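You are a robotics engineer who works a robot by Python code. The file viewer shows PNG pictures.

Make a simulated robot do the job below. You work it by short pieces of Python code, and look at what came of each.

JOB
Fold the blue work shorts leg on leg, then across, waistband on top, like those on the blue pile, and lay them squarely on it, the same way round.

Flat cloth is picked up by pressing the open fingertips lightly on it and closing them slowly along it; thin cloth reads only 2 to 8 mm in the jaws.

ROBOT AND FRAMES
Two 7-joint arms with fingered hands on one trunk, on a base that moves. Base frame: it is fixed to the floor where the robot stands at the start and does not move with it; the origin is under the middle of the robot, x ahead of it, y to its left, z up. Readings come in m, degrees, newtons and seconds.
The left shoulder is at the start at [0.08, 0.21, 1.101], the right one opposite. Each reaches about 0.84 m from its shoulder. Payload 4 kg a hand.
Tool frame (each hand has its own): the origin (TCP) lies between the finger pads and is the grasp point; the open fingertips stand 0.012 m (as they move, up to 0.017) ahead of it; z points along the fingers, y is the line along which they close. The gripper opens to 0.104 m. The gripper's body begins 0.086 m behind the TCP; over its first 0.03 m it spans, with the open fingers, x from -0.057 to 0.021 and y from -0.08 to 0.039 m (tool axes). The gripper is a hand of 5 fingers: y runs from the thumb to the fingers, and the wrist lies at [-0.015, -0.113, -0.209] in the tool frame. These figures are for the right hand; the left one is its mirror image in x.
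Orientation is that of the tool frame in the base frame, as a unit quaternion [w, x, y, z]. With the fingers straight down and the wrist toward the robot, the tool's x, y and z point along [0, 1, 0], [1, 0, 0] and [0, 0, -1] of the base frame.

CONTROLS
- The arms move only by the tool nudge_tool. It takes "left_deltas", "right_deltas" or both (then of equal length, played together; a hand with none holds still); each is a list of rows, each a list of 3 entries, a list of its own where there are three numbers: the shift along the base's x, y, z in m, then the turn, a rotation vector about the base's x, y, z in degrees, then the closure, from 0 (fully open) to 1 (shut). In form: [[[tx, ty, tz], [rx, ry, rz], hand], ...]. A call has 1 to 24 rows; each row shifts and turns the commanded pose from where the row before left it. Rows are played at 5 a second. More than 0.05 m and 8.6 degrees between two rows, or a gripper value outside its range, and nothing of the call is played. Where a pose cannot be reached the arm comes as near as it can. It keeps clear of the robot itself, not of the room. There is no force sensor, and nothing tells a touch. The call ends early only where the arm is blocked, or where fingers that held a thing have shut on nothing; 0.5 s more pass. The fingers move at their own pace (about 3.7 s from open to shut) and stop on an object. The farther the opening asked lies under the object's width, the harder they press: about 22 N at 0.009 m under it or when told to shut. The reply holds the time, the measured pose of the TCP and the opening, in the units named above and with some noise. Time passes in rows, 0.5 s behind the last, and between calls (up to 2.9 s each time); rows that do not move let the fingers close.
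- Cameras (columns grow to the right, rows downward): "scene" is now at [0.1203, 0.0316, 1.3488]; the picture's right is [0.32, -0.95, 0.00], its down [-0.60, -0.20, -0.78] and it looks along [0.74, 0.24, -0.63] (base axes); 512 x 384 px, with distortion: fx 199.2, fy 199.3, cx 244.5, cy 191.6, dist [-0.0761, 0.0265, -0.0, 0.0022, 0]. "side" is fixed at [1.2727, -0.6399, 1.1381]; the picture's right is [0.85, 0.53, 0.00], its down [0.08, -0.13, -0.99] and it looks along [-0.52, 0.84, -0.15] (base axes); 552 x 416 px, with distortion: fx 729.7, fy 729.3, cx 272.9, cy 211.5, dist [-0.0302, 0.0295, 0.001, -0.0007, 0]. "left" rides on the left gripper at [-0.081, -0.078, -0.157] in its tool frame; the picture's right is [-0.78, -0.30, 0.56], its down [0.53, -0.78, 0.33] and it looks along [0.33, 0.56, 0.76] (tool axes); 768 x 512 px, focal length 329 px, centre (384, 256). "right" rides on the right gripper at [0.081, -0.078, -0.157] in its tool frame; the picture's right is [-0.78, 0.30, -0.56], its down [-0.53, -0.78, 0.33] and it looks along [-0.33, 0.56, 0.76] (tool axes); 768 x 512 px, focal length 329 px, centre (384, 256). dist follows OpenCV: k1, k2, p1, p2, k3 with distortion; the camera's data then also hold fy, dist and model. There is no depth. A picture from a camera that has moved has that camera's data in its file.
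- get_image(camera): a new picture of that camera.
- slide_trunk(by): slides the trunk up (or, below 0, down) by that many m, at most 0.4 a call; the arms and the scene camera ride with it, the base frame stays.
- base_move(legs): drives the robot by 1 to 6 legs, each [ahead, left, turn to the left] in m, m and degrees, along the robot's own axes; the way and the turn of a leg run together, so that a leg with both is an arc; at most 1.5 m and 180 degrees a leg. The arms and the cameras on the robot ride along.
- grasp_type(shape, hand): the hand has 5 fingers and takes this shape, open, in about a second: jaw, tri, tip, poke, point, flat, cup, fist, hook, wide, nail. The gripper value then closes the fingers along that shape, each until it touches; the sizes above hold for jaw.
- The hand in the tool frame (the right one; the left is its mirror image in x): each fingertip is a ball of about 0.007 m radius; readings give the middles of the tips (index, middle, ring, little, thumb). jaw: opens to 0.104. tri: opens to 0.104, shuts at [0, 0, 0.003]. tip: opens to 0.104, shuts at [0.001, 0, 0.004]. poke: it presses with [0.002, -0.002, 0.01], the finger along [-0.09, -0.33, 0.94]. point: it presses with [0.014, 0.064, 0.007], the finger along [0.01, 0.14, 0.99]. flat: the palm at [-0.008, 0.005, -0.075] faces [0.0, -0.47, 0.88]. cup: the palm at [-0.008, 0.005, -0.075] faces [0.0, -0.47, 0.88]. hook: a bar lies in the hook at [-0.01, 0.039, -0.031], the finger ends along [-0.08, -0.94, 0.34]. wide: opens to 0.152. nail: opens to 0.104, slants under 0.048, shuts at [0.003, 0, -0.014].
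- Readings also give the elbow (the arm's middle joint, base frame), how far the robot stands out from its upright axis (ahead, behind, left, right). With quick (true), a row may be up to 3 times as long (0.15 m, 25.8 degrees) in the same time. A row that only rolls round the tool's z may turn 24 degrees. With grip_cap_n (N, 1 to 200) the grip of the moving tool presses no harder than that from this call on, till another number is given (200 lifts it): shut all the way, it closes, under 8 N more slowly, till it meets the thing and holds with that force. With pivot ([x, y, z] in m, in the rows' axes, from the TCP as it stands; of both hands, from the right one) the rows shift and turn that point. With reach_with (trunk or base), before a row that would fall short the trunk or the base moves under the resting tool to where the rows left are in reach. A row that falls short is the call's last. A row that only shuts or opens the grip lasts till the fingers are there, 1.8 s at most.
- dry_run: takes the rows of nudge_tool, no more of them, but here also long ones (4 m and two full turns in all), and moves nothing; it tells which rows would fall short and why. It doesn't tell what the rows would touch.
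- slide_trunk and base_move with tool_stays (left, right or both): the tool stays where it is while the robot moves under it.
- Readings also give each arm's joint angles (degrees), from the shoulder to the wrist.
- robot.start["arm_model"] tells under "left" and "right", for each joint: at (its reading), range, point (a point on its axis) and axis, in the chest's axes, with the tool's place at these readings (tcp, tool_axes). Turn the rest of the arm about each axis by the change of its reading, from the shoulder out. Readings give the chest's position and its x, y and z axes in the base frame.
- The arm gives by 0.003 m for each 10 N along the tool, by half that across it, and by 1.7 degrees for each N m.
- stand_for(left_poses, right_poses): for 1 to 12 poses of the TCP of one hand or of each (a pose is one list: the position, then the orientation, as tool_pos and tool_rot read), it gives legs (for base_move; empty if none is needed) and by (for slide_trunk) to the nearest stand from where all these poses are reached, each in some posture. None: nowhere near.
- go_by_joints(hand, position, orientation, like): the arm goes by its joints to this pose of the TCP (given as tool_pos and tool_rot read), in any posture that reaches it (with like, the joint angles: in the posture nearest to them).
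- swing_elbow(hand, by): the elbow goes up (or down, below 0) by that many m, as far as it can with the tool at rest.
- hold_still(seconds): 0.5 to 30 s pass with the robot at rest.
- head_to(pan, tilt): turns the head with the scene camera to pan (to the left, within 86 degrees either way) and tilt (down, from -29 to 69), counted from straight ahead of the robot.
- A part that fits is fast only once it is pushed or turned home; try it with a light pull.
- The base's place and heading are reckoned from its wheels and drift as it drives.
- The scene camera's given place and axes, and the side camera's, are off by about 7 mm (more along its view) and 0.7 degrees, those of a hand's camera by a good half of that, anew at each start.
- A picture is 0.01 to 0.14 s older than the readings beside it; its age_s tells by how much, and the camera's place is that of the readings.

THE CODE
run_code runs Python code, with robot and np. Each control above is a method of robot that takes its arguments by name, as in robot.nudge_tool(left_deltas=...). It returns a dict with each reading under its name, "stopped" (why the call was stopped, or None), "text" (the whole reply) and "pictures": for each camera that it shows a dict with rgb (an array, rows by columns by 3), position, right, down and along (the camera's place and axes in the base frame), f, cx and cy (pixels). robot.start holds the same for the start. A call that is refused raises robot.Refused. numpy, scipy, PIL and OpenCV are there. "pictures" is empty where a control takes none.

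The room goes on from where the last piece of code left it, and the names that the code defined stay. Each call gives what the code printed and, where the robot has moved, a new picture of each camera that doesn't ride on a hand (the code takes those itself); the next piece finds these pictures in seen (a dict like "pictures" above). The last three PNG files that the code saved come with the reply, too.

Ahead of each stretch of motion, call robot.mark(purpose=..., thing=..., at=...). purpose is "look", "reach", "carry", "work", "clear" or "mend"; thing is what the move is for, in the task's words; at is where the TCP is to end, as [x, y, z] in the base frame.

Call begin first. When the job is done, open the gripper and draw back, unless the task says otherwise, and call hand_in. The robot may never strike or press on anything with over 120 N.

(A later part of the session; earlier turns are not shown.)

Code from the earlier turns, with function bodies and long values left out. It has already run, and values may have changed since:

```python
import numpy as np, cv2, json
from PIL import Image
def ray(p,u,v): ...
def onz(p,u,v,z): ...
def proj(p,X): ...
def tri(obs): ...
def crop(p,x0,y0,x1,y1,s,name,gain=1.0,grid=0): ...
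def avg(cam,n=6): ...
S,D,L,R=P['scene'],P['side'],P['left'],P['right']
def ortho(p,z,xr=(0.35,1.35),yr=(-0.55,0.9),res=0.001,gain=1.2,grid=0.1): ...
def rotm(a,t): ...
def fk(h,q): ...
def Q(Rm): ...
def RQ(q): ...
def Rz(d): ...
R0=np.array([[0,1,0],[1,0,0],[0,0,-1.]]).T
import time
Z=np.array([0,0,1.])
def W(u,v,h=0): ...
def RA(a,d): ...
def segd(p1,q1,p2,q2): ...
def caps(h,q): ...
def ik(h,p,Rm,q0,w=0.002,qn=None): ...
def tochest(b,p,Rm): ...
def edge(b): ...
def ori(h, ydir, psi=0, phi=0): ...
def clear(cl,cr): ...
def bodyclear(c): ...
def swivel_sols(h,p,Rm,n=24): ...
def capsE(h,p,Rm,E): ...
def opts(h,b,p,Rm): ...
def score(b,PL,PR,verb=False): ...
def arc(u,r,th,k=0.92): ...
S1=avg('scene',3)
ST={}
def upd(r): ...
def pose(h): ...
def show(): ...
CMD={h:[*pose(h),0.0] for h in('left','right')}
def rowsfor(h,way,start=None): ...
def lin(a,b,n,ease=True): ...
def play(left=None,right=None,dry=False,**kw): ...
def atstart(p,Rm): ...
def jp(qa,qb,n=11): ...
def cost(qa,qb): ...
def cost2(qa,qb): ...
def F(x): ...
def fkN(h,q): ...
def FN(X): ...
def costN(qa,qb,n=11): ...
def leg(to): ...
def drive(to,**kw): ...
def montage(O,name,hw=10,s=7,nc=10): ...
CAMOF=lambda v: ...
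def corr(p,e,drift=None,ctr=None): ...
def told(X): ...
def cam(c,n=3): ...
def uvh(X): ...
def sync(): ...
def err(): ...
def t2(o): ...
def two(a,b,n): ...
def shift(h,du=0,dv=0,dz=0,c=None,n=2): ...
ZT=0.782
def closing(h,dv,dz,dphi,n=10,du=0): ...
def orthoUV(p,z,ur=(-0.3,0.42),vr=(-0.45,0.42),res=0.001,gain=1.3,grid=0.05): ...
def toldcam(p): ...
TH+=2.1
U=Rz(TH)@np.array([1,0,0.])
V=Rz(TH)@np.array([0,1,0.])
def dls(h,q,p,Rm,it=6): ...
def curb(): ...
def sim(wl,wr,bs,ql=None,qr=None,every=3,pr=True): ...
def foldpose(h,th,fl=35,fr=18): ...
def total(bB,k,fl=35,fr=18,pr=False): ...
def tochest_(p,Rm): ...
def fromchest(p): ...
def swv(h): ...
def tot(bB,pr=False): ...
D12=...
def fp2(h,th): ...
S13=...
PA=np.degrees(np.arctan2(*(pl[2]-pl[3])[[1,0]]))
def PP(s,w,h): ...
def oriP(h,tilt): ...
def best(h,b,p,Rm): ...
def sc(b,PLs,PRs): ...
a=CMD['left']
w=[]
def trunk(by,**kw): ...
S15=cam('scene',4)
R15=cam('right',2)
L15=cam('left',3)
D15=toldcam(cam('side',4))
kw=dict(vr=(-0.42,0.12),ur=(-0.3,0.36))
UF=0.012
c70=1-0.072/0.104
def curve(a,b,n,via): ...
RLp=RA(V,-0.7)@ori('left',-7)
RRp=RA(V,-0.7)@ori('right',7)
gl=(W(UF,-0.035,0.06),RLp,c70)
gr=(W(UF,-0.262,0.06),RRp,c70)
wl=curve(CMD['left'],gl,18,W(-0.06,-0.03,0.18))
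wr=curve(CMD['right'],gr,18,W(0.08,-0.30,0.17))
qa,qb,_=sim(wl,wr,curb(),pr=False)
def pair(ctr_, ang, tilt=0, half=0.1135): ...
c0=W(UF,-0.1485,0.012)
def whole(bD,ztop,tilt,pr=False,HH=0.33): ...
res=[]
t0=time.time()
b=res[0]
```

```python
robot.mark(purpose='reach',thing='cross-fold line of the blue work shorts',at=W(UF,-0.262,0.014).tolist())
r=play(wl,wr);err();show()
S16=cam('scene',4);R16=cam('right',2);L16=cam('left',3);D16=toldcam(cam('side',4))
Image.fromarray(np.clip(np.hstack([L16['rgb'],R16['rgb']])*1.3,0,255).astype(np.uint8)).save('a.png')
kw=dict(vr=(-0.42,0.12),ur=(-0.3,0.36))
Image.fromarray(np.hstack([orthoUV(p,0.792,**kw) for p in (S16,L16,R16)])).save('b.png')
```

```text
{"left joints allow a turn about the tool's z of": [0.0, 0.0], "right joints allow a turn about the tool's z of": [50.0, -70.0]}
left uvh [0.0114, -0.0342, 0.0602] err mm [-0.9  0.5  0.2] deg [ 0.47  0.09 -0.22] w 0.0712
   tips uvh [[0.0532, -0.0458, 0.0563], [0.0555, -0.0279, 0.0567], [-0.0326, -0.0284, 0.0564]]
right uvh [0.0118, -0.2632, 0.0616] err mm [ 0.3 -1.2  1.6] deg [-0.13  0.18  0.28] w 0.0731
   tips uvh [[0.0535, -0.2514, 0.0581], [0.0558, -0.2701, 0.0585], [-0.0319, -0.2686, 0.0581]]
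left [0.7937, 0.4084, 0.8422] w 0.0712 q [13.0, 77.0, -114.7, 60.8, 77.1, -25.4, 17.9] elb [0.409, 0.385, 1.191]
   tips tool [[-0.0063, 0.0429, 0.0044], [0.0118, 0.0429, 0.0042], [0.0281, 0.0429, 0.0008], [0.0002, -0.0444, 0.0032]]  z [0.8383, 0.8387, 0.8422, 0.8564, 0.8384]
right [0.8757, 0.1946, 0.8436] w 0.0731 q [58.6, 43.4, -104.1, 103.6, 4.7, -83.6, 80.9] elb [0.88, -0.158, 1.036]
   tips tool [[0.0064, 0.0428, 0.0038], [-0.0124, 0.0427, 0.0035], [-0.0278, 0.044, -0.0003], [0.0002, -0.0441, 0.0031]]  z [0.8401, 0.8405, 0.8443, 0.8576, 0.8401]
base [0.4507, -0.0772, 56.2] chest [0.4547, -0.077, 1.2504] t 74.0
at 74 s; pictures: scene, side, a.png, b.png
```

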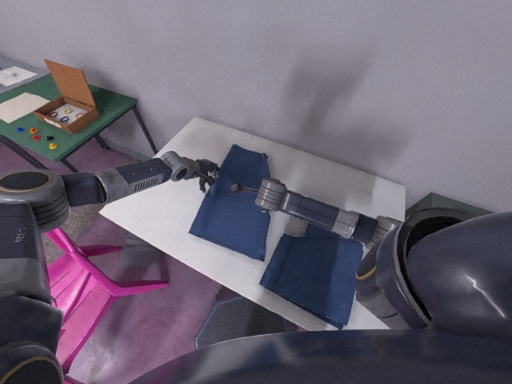

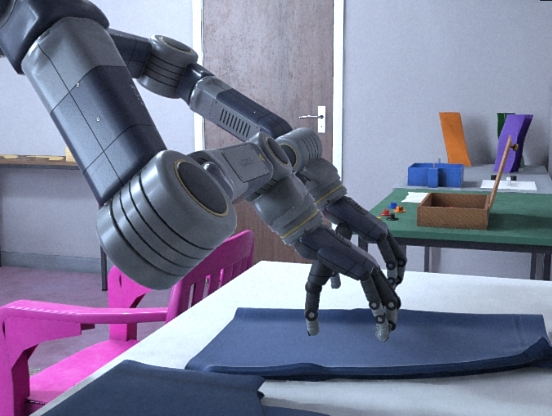

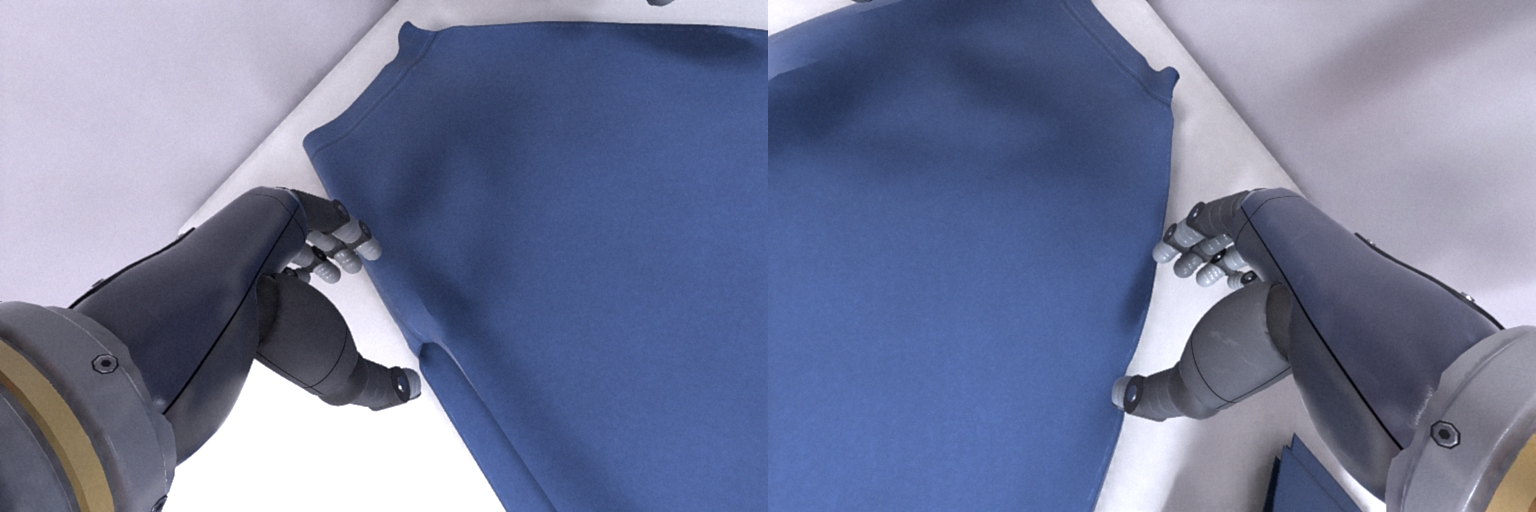

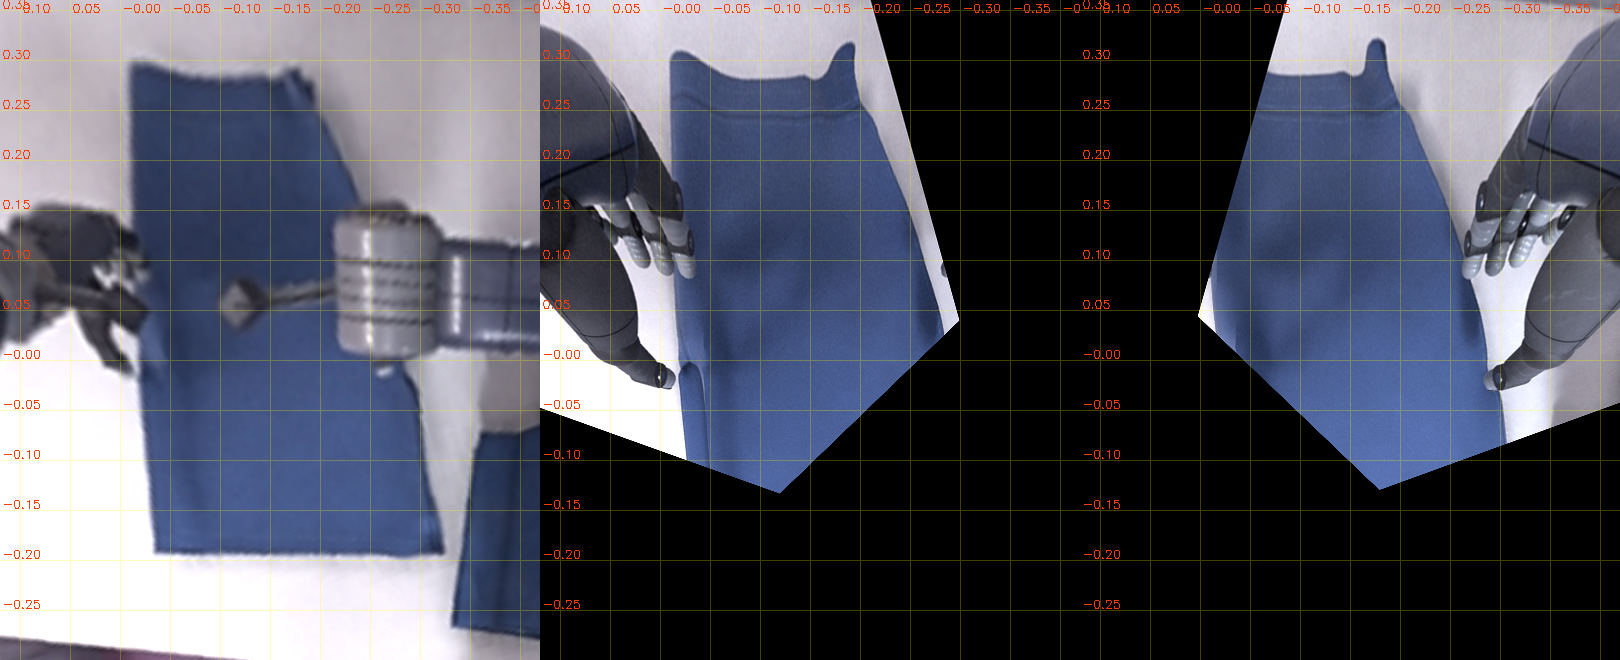

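```python
crop(L16,340,260,620,512,4,'a.png',1.7,20);crop(S16,175,135,285,270,8,'b.png',1.9,10);crop(D16,200,280,440,400,6,'c.png',1.4,20)
```

```text
at 74 s; pictures: a.png, b.png, c.png
```

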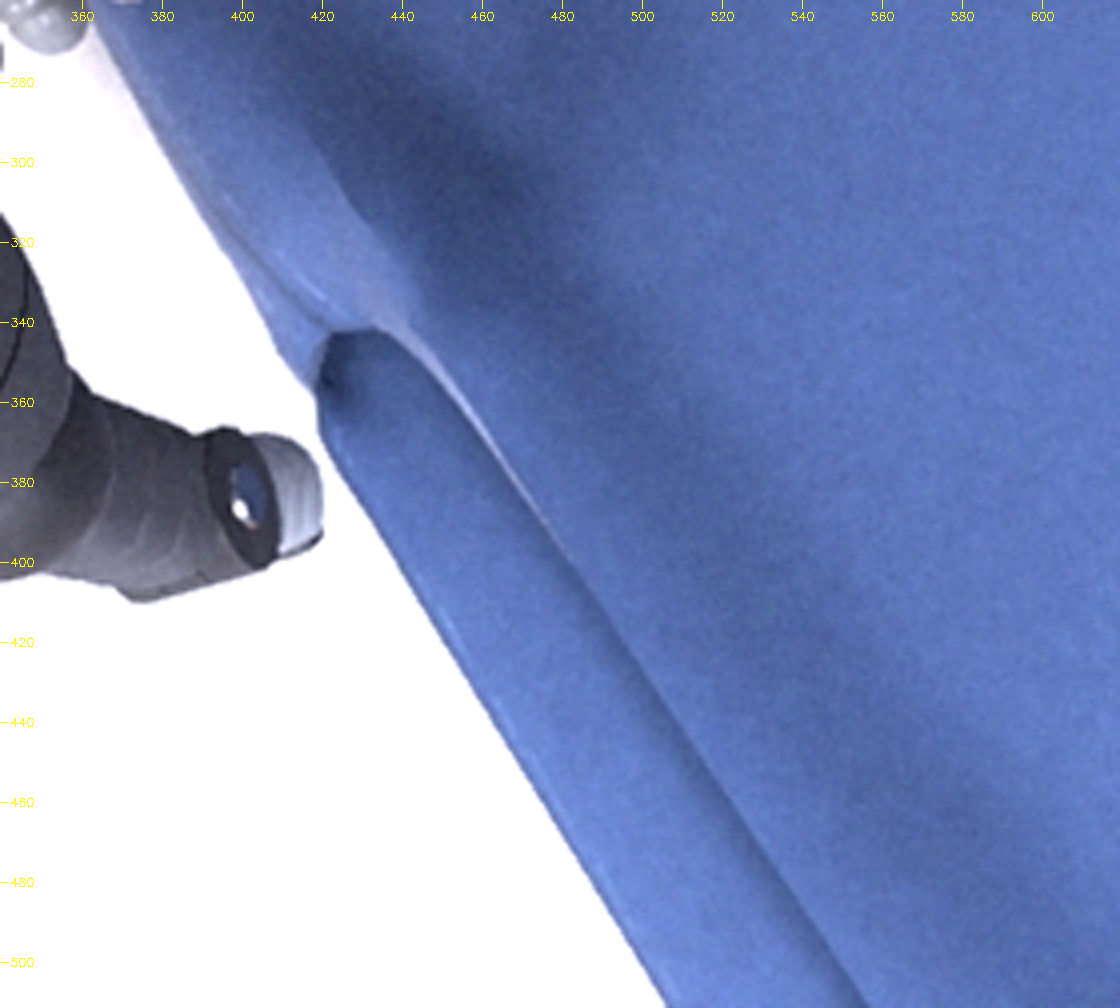

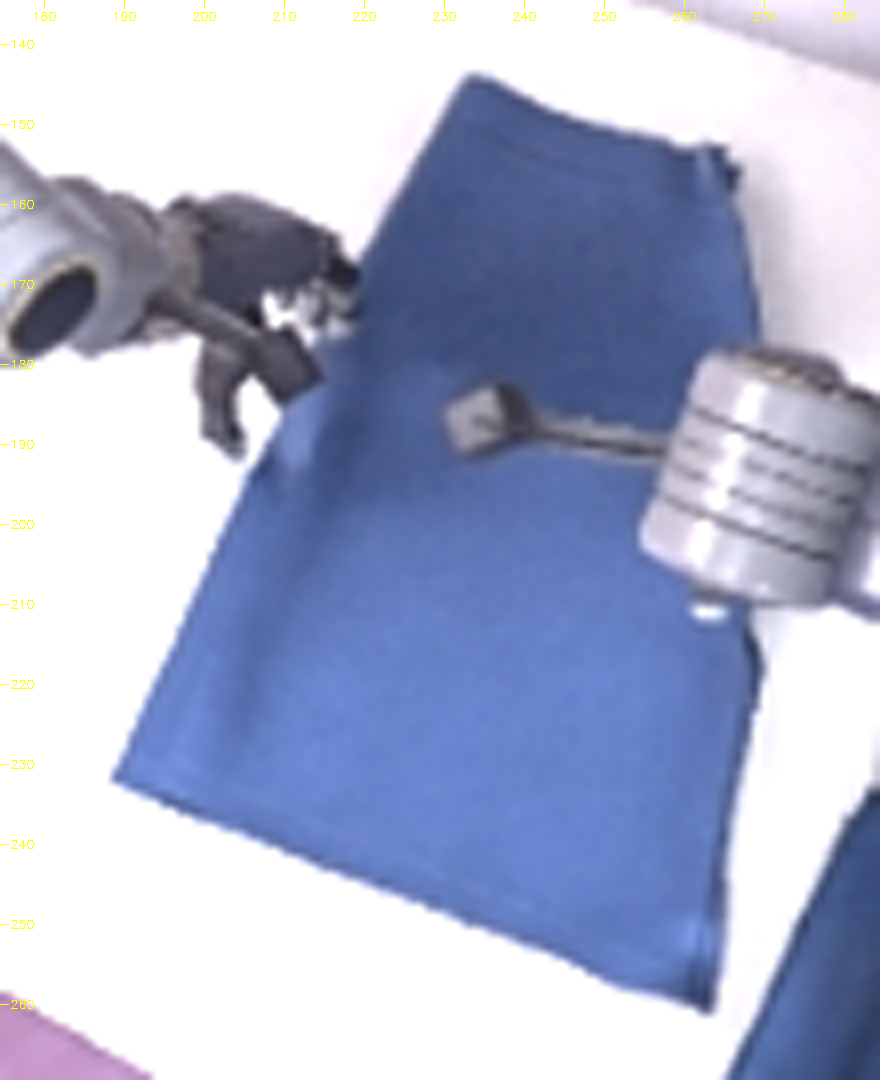

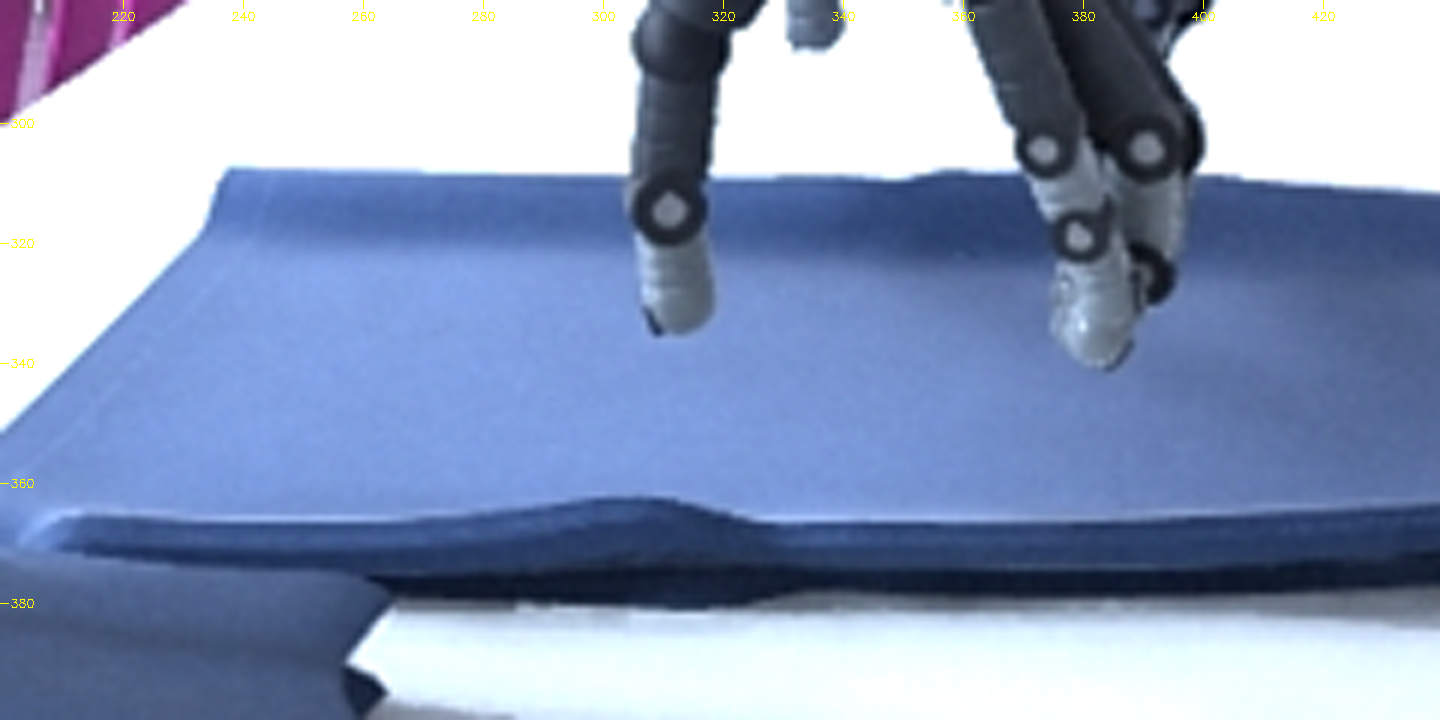

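```python
# side camera: refit to the told frame with the fingertips and table corner
def rayuv(p,x,y,hs): return [np.round(uvh(onz(p,x,y,ZT+h)),3).tolist() for h in hs]
print('L top edge',rayuv(L16,555,510,(0.005,0.015,0.025)),'bottom',rayuv(L16,506,510,(0.005,)))
print('L top edge',rayuv(L16,480,395,(0.005,0.015,0.025)),'bottom',rayuv(L16,430,385,(0.005,)))
print('crotch seam',rayuv(L16,423,342,(0.005,0.015,0.025)))
print('D top edge',rayuv(D16,280,308.3,(0.005,0.015,0.025)),rayuv(D16,237.5,307.3,(0.005,0.015,0.025)))
print('D ref RHI',rayuv(D12,239,313,(0.004,)))
print('D knee',rayuv(D16,233,318,(0.006,)),rayuv(D16,280,321,(0.006,)))
print('S corner',rayuv(S16,188.5,232,(0.004,0.015)))
p,Rm=pose('right');print(proj(D16,p+np.array(ST['right_fingertips'])@Rm.T).round(1).tolist())
crop(D12,220,290,280,330,12,'a.png',1.3,10);crop(S13,170,165,230,230,12,'b.png',2,10)
```

```text
L top edge [[-0.108, -0.047, 0.005], [-0.107, -0.05, 0.015], [-0.106, -0.053, 0.025]] bottom [[-0.1, -0.025, 0.005]]
L top edge [[-0.047, -0.044, 0.005], [-0.049, -0.047, 0.015], [-0.051, -0.05, 0.025]] bottom [[-0.026, -0.018, 0.005]]
crotch seam [[0.001, -0.027, 0.005], [-0.003, -0.031, 0.015], [-0.007, -0.035, 0.025]]
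D top edge [[-0.122, -0.025, 0.005], [-0.116, -0.057, 0.015], [-0.109, -0.09, 0.025]] [[-0.193, -0.033, 0.005], [-0.184, -0.066, 0.015], [-0.176, -0.098, 0.025]]
D ref RHI [[-0.183, -0.061, 0.004]]
D knee [[-0.184, -0.095, 0.006]] [[-0.108, -0.095, 0.006]]
S corner [[-0.189, -0.034, 0.004], [-0.192, -0.038, 0.015]]
[[378.6, 325.9], [379.5, 330.3], [381.4, 331.2], [383.0, 324.9], [311.6, 325.9]]
at 74 s; pictures: a.png, b.png
```

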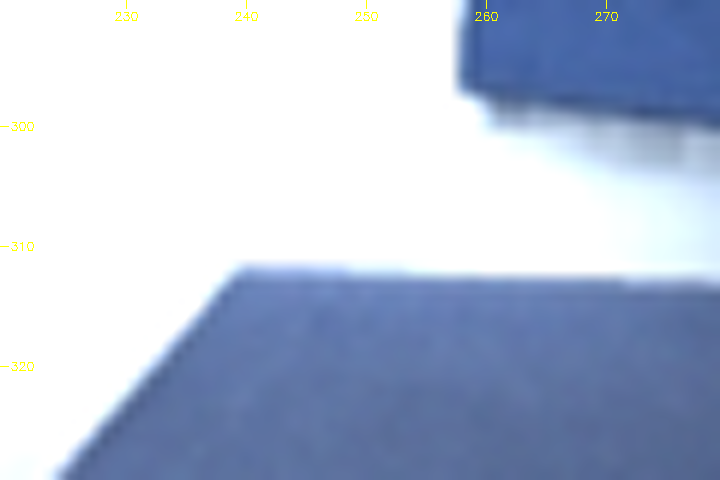

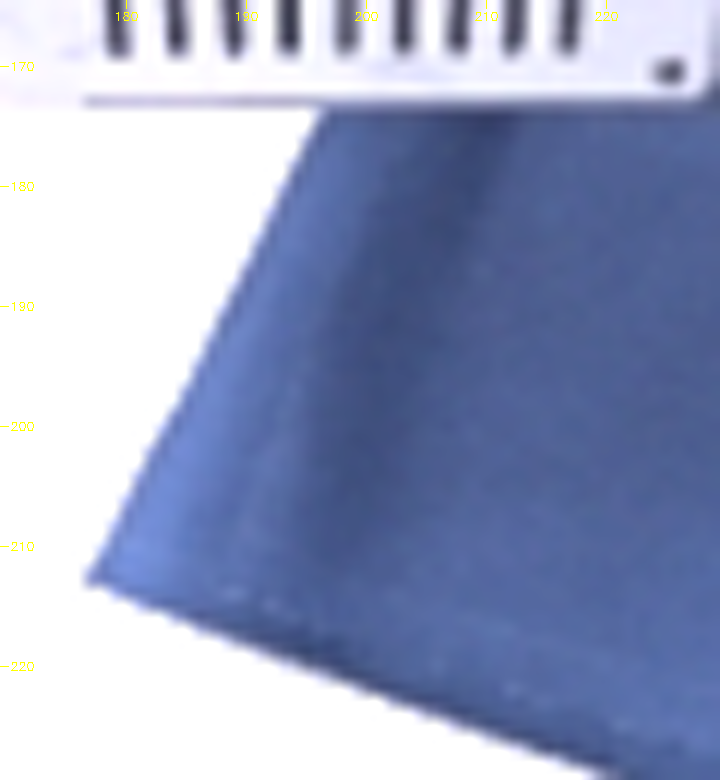

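```python
RLp=RA(V,-0.7)@ori('left',-8.5);RRp=RA(V,-0.7)@ori('right',8.5)
gl=(W(UF,-0.054,0.0105),RLp,c70);gr=(W(UF,-0.2625,0.0095),RRp,c70)
def down(a,b):
    return lin(a,(b[0]+0.026*Z,b[1],b[2]),3,False)+[(b[0]+d*Z,b[1],b[2]) for d in (0.017,0.01,0.005,0.002,0)]
wl=down(CMD['left'],gl);wr=down(CMD['right'],gr)
d=play(wl,wr,dry=True)
if 'every row is in reach' in d['text']:
    r=play(wl,wr);err();print(ST['left_fingertips'],ST['right_fingertips'])
    R17=cam('right',2);L17=cam('left',2);D17=toldcam(cam('side',4));S17=cam('scene',4)
    Image.fromarray(np.clip(np.hstack([L17['rgb'],R17['rgb']])*1.4,0,255).astype(np.uint8)).save('a.png');crop(D17,170,280,552,410,4,'c.png',1.4,20)
```

```text
every row is in reach
left fingertips at the last pose, as now bent (base frame): [[0.844, 0.394, 0.79], [0.84, 0.41, 0.79], [0.837, 0.427, 0.794], [0.835, 0.442, 0.807], [0.758, 0.381, 0.789]]
right fingertips at the last pose, as now bent (base frame): [[0.91, 0.22, 0.789], [0.919, 0.204, 0.789], [0.927, 0.191, 0.793], [0.936, 0.178, 0.806], [0.837, 0.172, 0.789]]
{"left joints allow a turn about the tool's z of": [0.0, 0.0], "right joints allow a turn about the tool's z of": [110.0, -80.0]}
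left uvh [0.0116, -0.053, 0.0124] err mm [-0.7  0.8  1.9] deg [ 0.41 -0.17 -0.19] w 0.0709
   tips uvh [[0.0531, -0.0657, 0.0087], [0.0558, -0.0478, 0.009], [-0.0322, -0.0461, 0.0085]]
right uvh [0.0112, -0.264, 0.013] err mm [-0.2 -1.7  3.5] deg [-0.07  0.28  0.37] w 0.0706
   tips uvh [[0.0525, -0.2511, 0.0095], [0.055, -0.2669, 0.009], [-0.0324, -0.2706, 0.0096]]
[[-0.0063, 0.0429, 0.0044], [0.0118, 0.0429, 0.0042], [0.0281, 0.0429, 0.0008], [0.0436, 0.0444, -0.0132], [0.0002, -0.0444, 0.0032]] [[0.0064, 0.0428, 0.0038], [-0.0096, 0.0428, 0.0043], [-0.0278, 0.044, -0.0003], [-0.0434, 0.0447, -0.0135], [0.0002, -0.0441, 0.0031]]
at 76 s; pictures: scene, side, a.png, c.png
```

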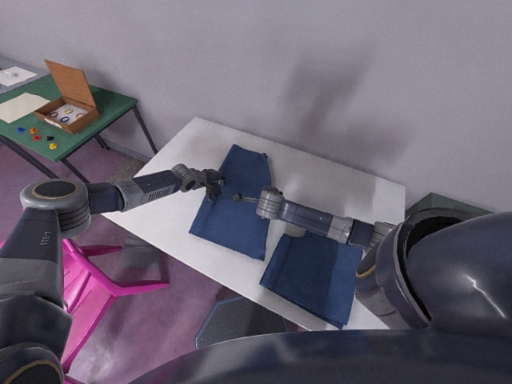

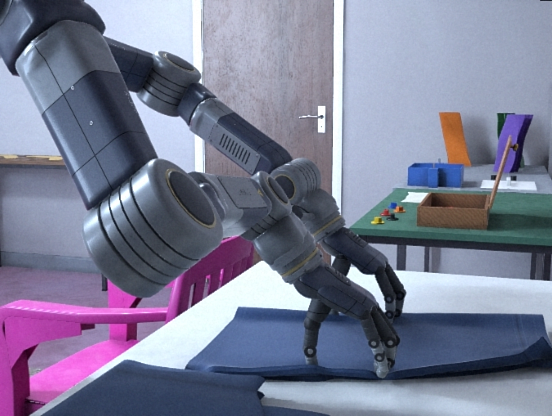

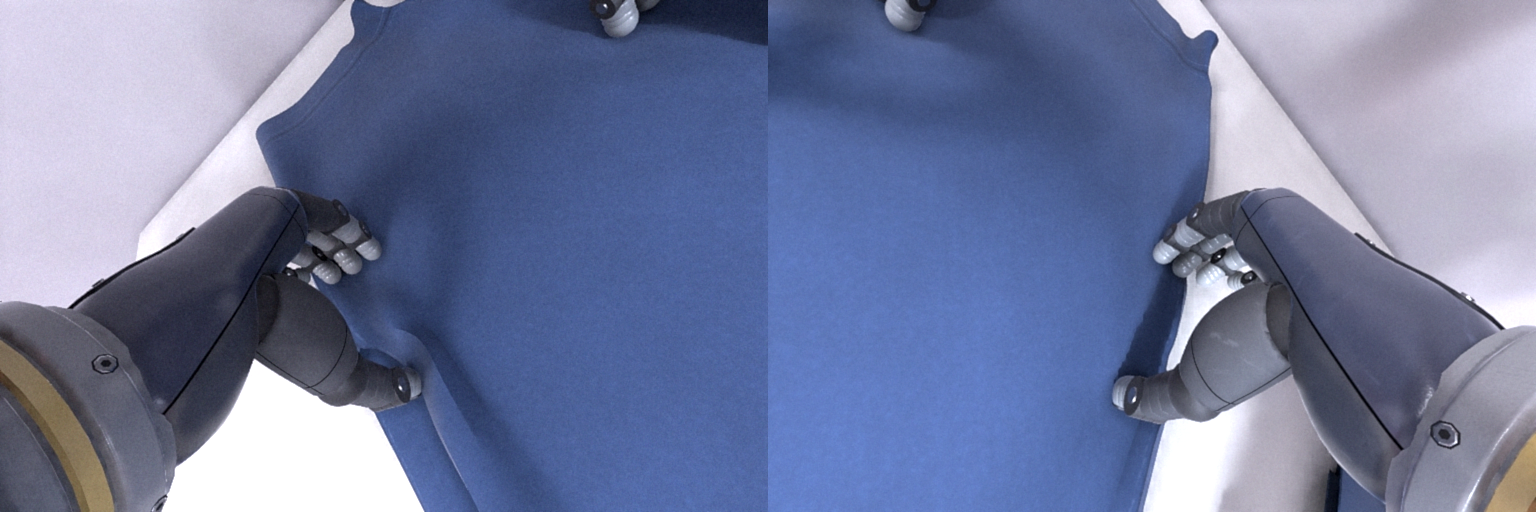

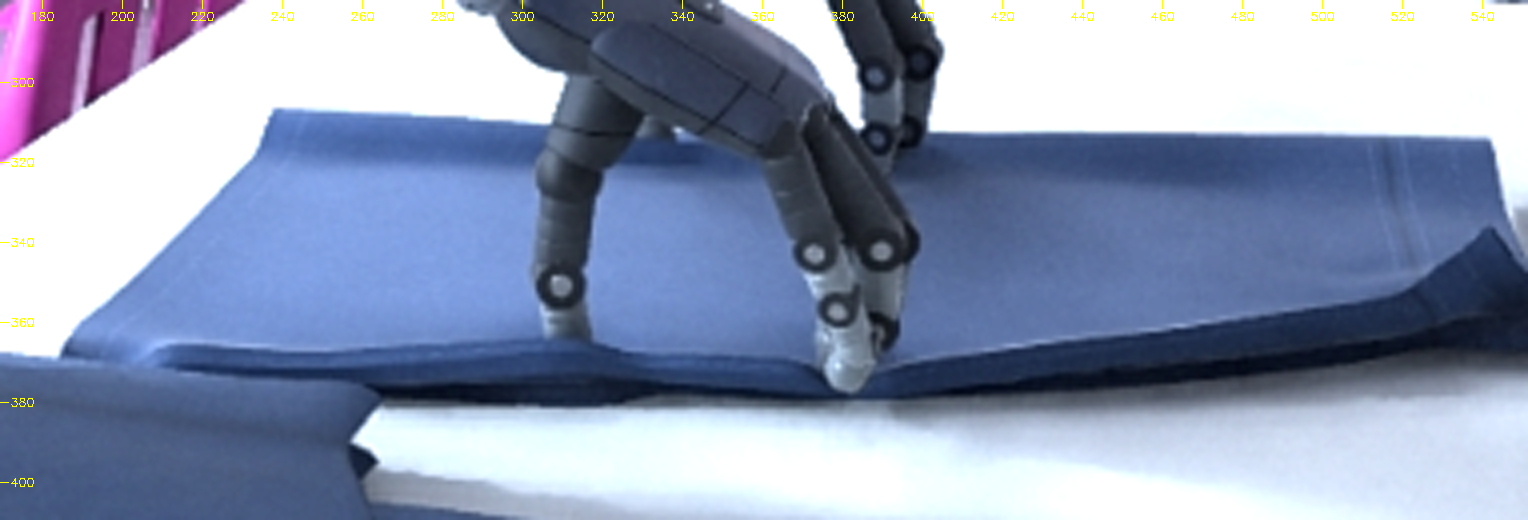

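```python
robot.mark(purpose='work',thing='pinch the cross-fold line of the blue work shorts',at=W(UF,-0.262,0.012).tolist())
def cl_rows(h,c1,n,dz=0):
    p,Rm,c=CMD[h];return [(p+dz*Z,Rm,c)]*(1 if dz else 0)+[(p+dz*Z,Rm,c+(c1-c)*i/n) for i in range(1,n+1)]
c46=1-0.046/0.104
r=play(cl_rows('left',c46,7,-0.0015),cl_rows('right',c46,7,-0.0015));err()
R18=cam('right',2);L18=cam('left',2);D18=toldcam(cam('side',4));S18=cam('scene',4)
Image.fromarray(np.clip(np.hstack([L18['rgb'],R18['rgb']])*1.4,0,255).astype(np.uint8)).save('a.png');crop(D18,170,280,552,410,4,'c.png',1.6,20)
kw=dict(vr=(-0.42,0.12),ur=(-0.3,0.36))
Image.fromarray(np.hstack([orthoUV(p,0.788,gain=1.7,**kw) for p in (S17,S18)])).save('b.png')
```

```text
{"left joints allow a turn about the tool's z of": [0.0, 0.0], "right joints allow a turn about the tool's z of": [110.0, -80.0]}
left uvh [0.0127, -0.0534, 0.0124] err mm [0.5 0.8 3.4] deg [ 0.43 -0.33 -0.19] w 0.0473
   tips uvh [[0.0416, -0.0637, 0.0083], [0.0434, -0.0477, 0.0086], [-0.0197, -0.048, 0.0082]]
right uvh [0.0113, -0.2631, 0.0132] err mm [-0.4 -0.8  5.2] deg [0.13 0.17 0.47] w 0.0403
   tips uvh [[0.0385, -0.2527, 0.0089], [0.0415, -0.2695, 0.0096], [-0.0131, -0.2665, 0.0103]]
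at 81 s; pictures: scene, side, a.png, c.png, b.png
```

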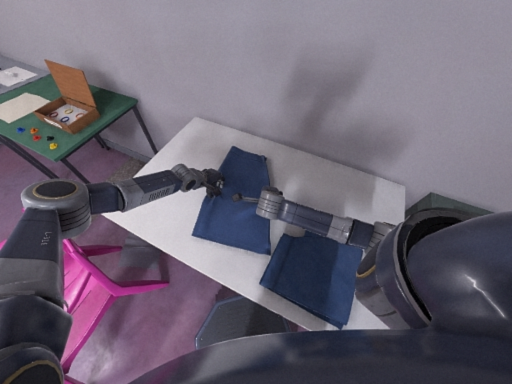

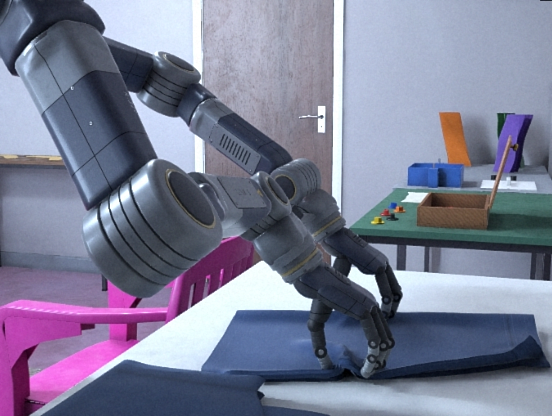

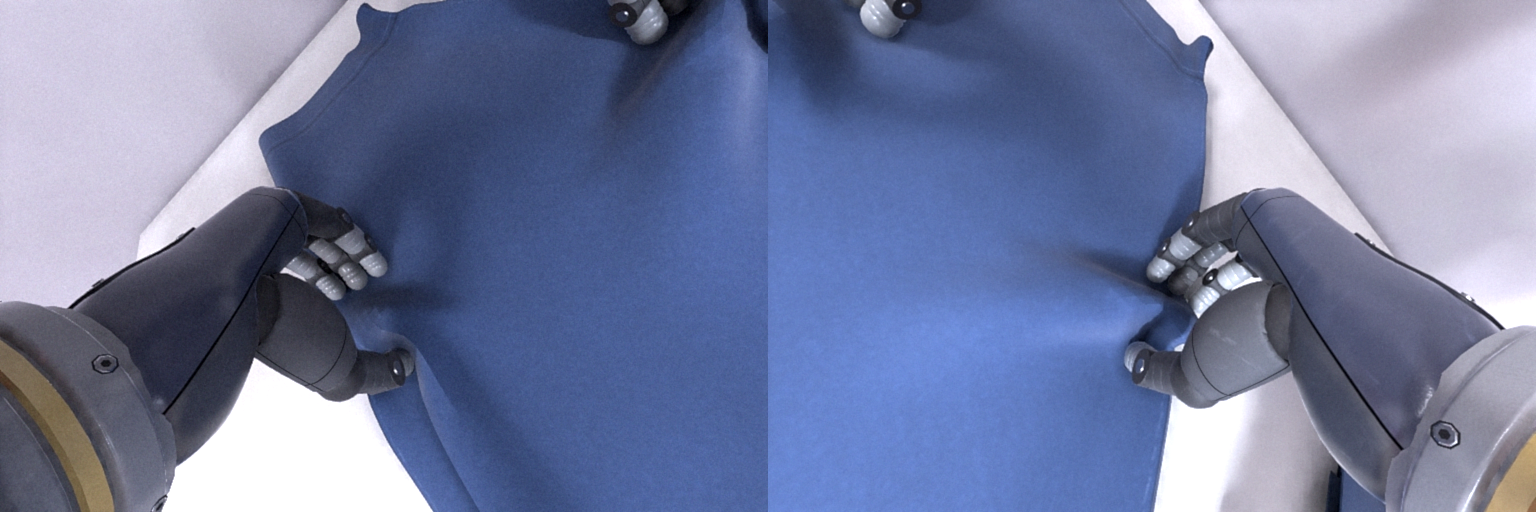

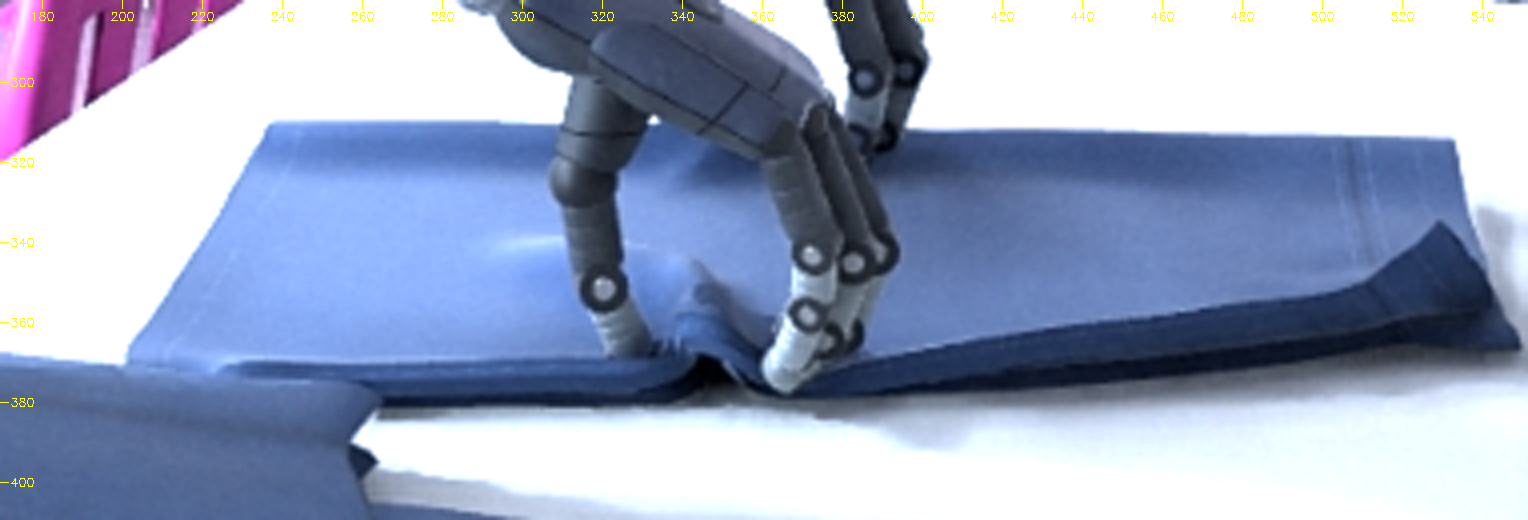

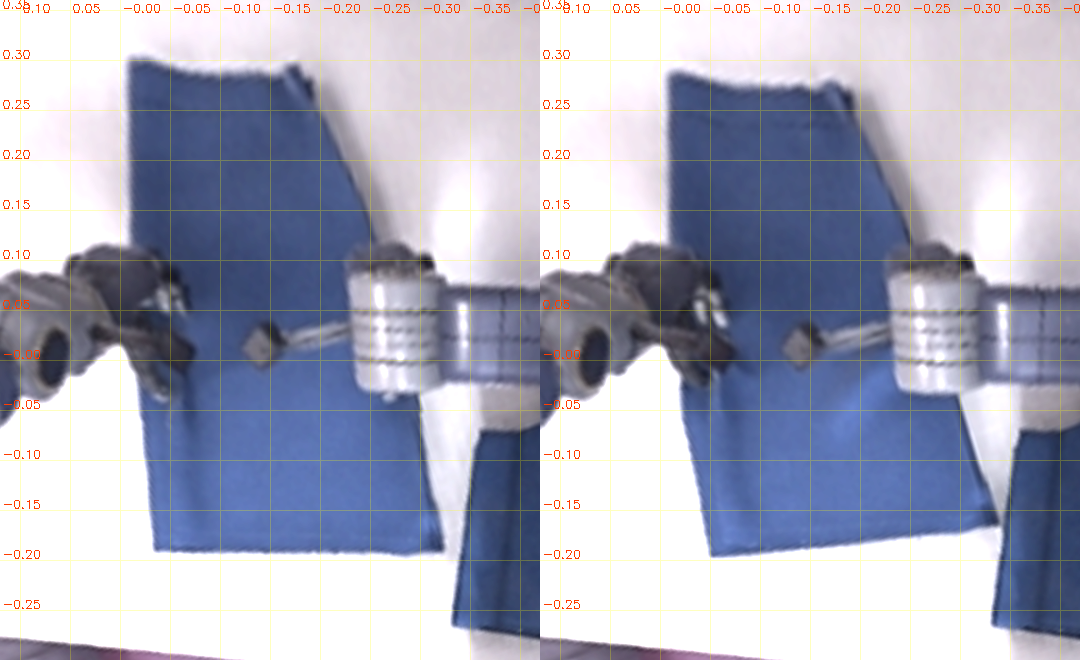

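```python
p,Rm,c=CMD['left'];c64=1-0.065/0.104;Y=Rm[:,1]
robot.mark(purpose='mend',thing='left thumb on the legs of the blue work shorts',at=(p-0.009*Y).tolist())
w=[(p-0.009*Y*s+0.0008*Z,RA(V,0.8)@Rm,c+(c64-c)*s) for s in (0.25,0.5,0.75,1,1)]
R2_=RA(V,-2.2)@Rm;p2=p-0.009*Y-0.0003*Z
w+=[(p2,R2_,c64)]*2
c40=1-0.040/0.104
w+=[(p2+0.008*Y*s,RA(V,-2.2-1.0*s)@Rm,c64+(c40-c64)*s) for s in np.linspace(0,1,8)[1:]]
r=play(left=w);err();print(ST['left_fingertips'])
R18=cam('right',2);L18=cam('left',2);D18=toldcam(cam('side',4));S19=cam('scene',4)
Image.fromarray(np.clip(np.hstack([L18['rgb'],R18['rgb']])*1.4,0,255).astype(np.uint8)).save('a.png')
Image.fromarray(np.hstack([orthoUV(p,0.788,gain=1.7,**kw) for p in (S18,S19)])).save('b.png')
```

```text
{"left joints allow a turn about the tool's z of": [0.0, 0.0]}
left uvh [0.0112, -0.0541, 0.0111] err mm [ 0.2 -0.2  2.4] deg [ 0.41 -0.16  0.07] w 0.0296
   tips uvh [[0.0296, -0.0627, 0.0101], [0.0382, -0.0473, 0.0099], [0.0013, -0.0535, 0.0103]]
right uvh [0.012, -0.2633, 0.0131] err mm [ 0.3 -0.7  5.1] deg [0.23 0.11 0.38] w 0.041
   tips uvh [[0.0392, -0.2529, 0.0089], [0.0422, -0.2697, 0.0095], [-0.0144, -0.2674, 0.0107]]
[[-0.0058, 0.0194, 0.0023], [0.0107, 0.0256, 0.0032], [0.0282, 0.0206, 0.0015], [0.0433, 0.0233, -0.0108], [-0.0008, -0.0099, 0.0001]]
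at 85 s; pictures: scene, side, a.png, b.png
```

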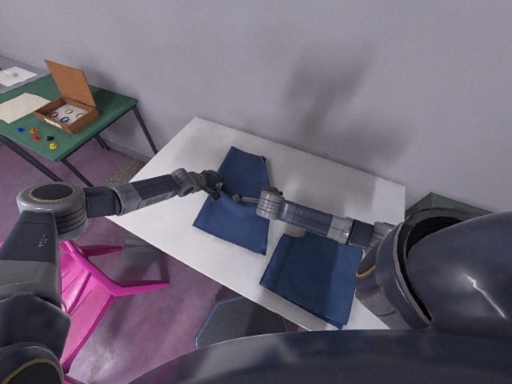

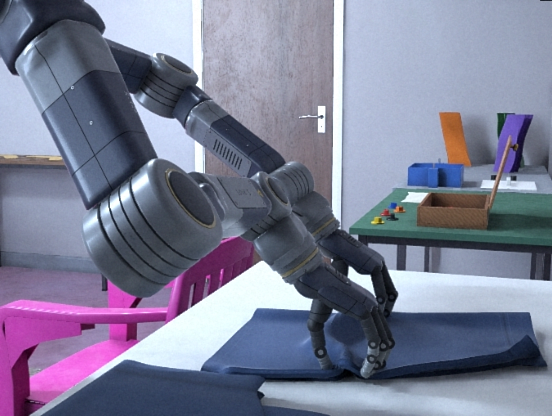

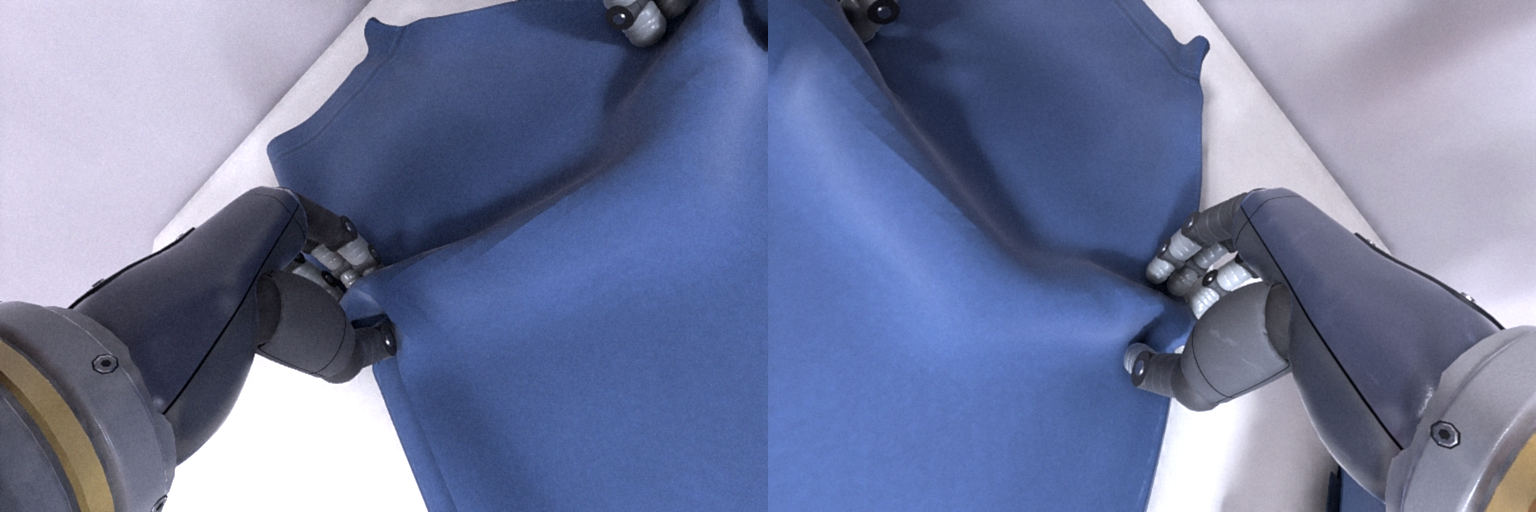

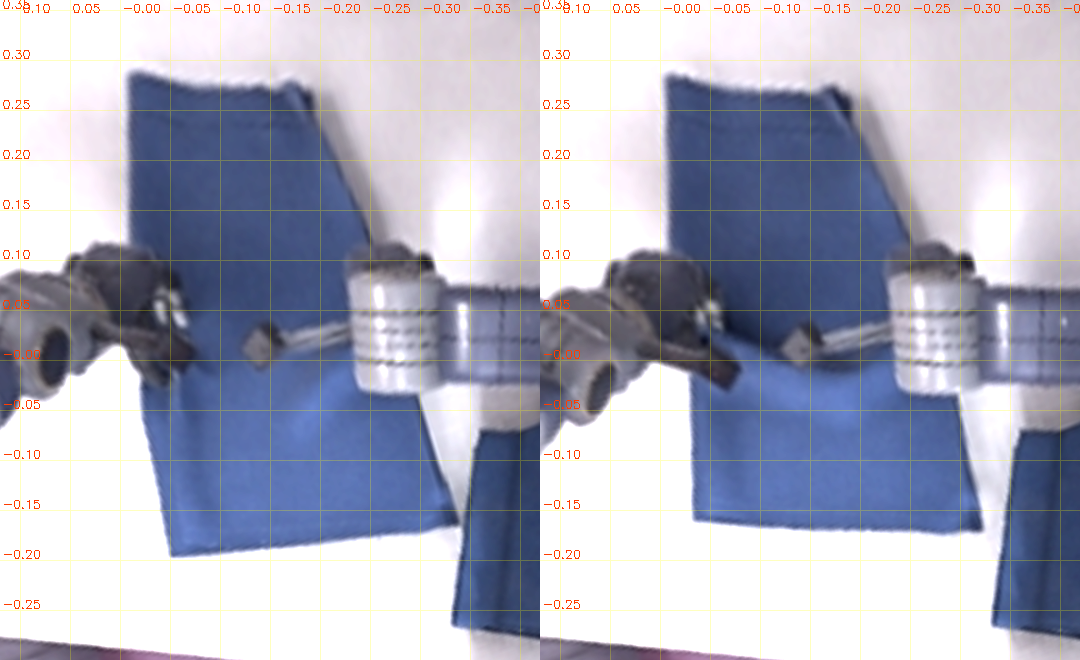

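```python
robot.mark(purpose='work',thing='pinch the cross-fold line of the blue work shorts',at=W(UF,-0.262,0.012).tolist())
wl=cl_rows('left',1,10);wr=cl_rows('right',1,10)
r=play(wl+[wl[-1]]*3,wr+[wr[-1]]*3);err();print(ST['left_fingertips'],ST['right_fingertips'])
R18=cam('right',2);L18=cam('left',2);D18=toldcam(cam('side',4));S19=cam('scene',4)
crop(L18,280,200,520,420,4,'a.png',1.7,20);crop(R18,260,200,500,420,4,'b.png',1.7,20);crop(D18,170,280,552,410,4,'c.png',1.6,20)
```

```text
{"left joints allow a turn about the tool's z of": [0.0, 0.0], "right joints allow a turn about the tool's z of": [110.0, -80.0]}
left uvh [0.0119, -0.055, 0.0123] err mm [ 1.2 -0.8  3.6] deg [ 0.36 -0.41 -0.09] w 0.0116
   tips uvh [[0.0238, -0.0628, 0.01], [0.0278, -0.0452, 0.0087], [0.0087, -0.0571, 0.0121]]
right uvh [0.0121, -0.2631, 0.0134] err mm [ 0.3 -0.5  5.4] deg [ 0.27 -0.05  0.47] w 0.0107
   tips uvh [[0.0244, -0.2553, 0.0096], [0.0257, -0.2717, 0.0109], [0.0061, -0.2616, 0.0123]]
[[-0.0059, 0.0127, 0.0032], [0.0121, 0.014, 0.0048], [0.0275, 0.0099, 0.0012], [0.042, 0.0103, -0.0111], [-0.0025, -0.0028, 0.0]] [[0.0057, 0.0133, 0.004], [-0.0107, 0.0121, 0.0027], [-0.0279, 0.0089, 0.0011], [-0.0434, 0.0105, -0.0132], [0.0024, -0.0057, 0.001]]
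at 90 s; pictures: scene, side, a.png, b.png, c.png
```

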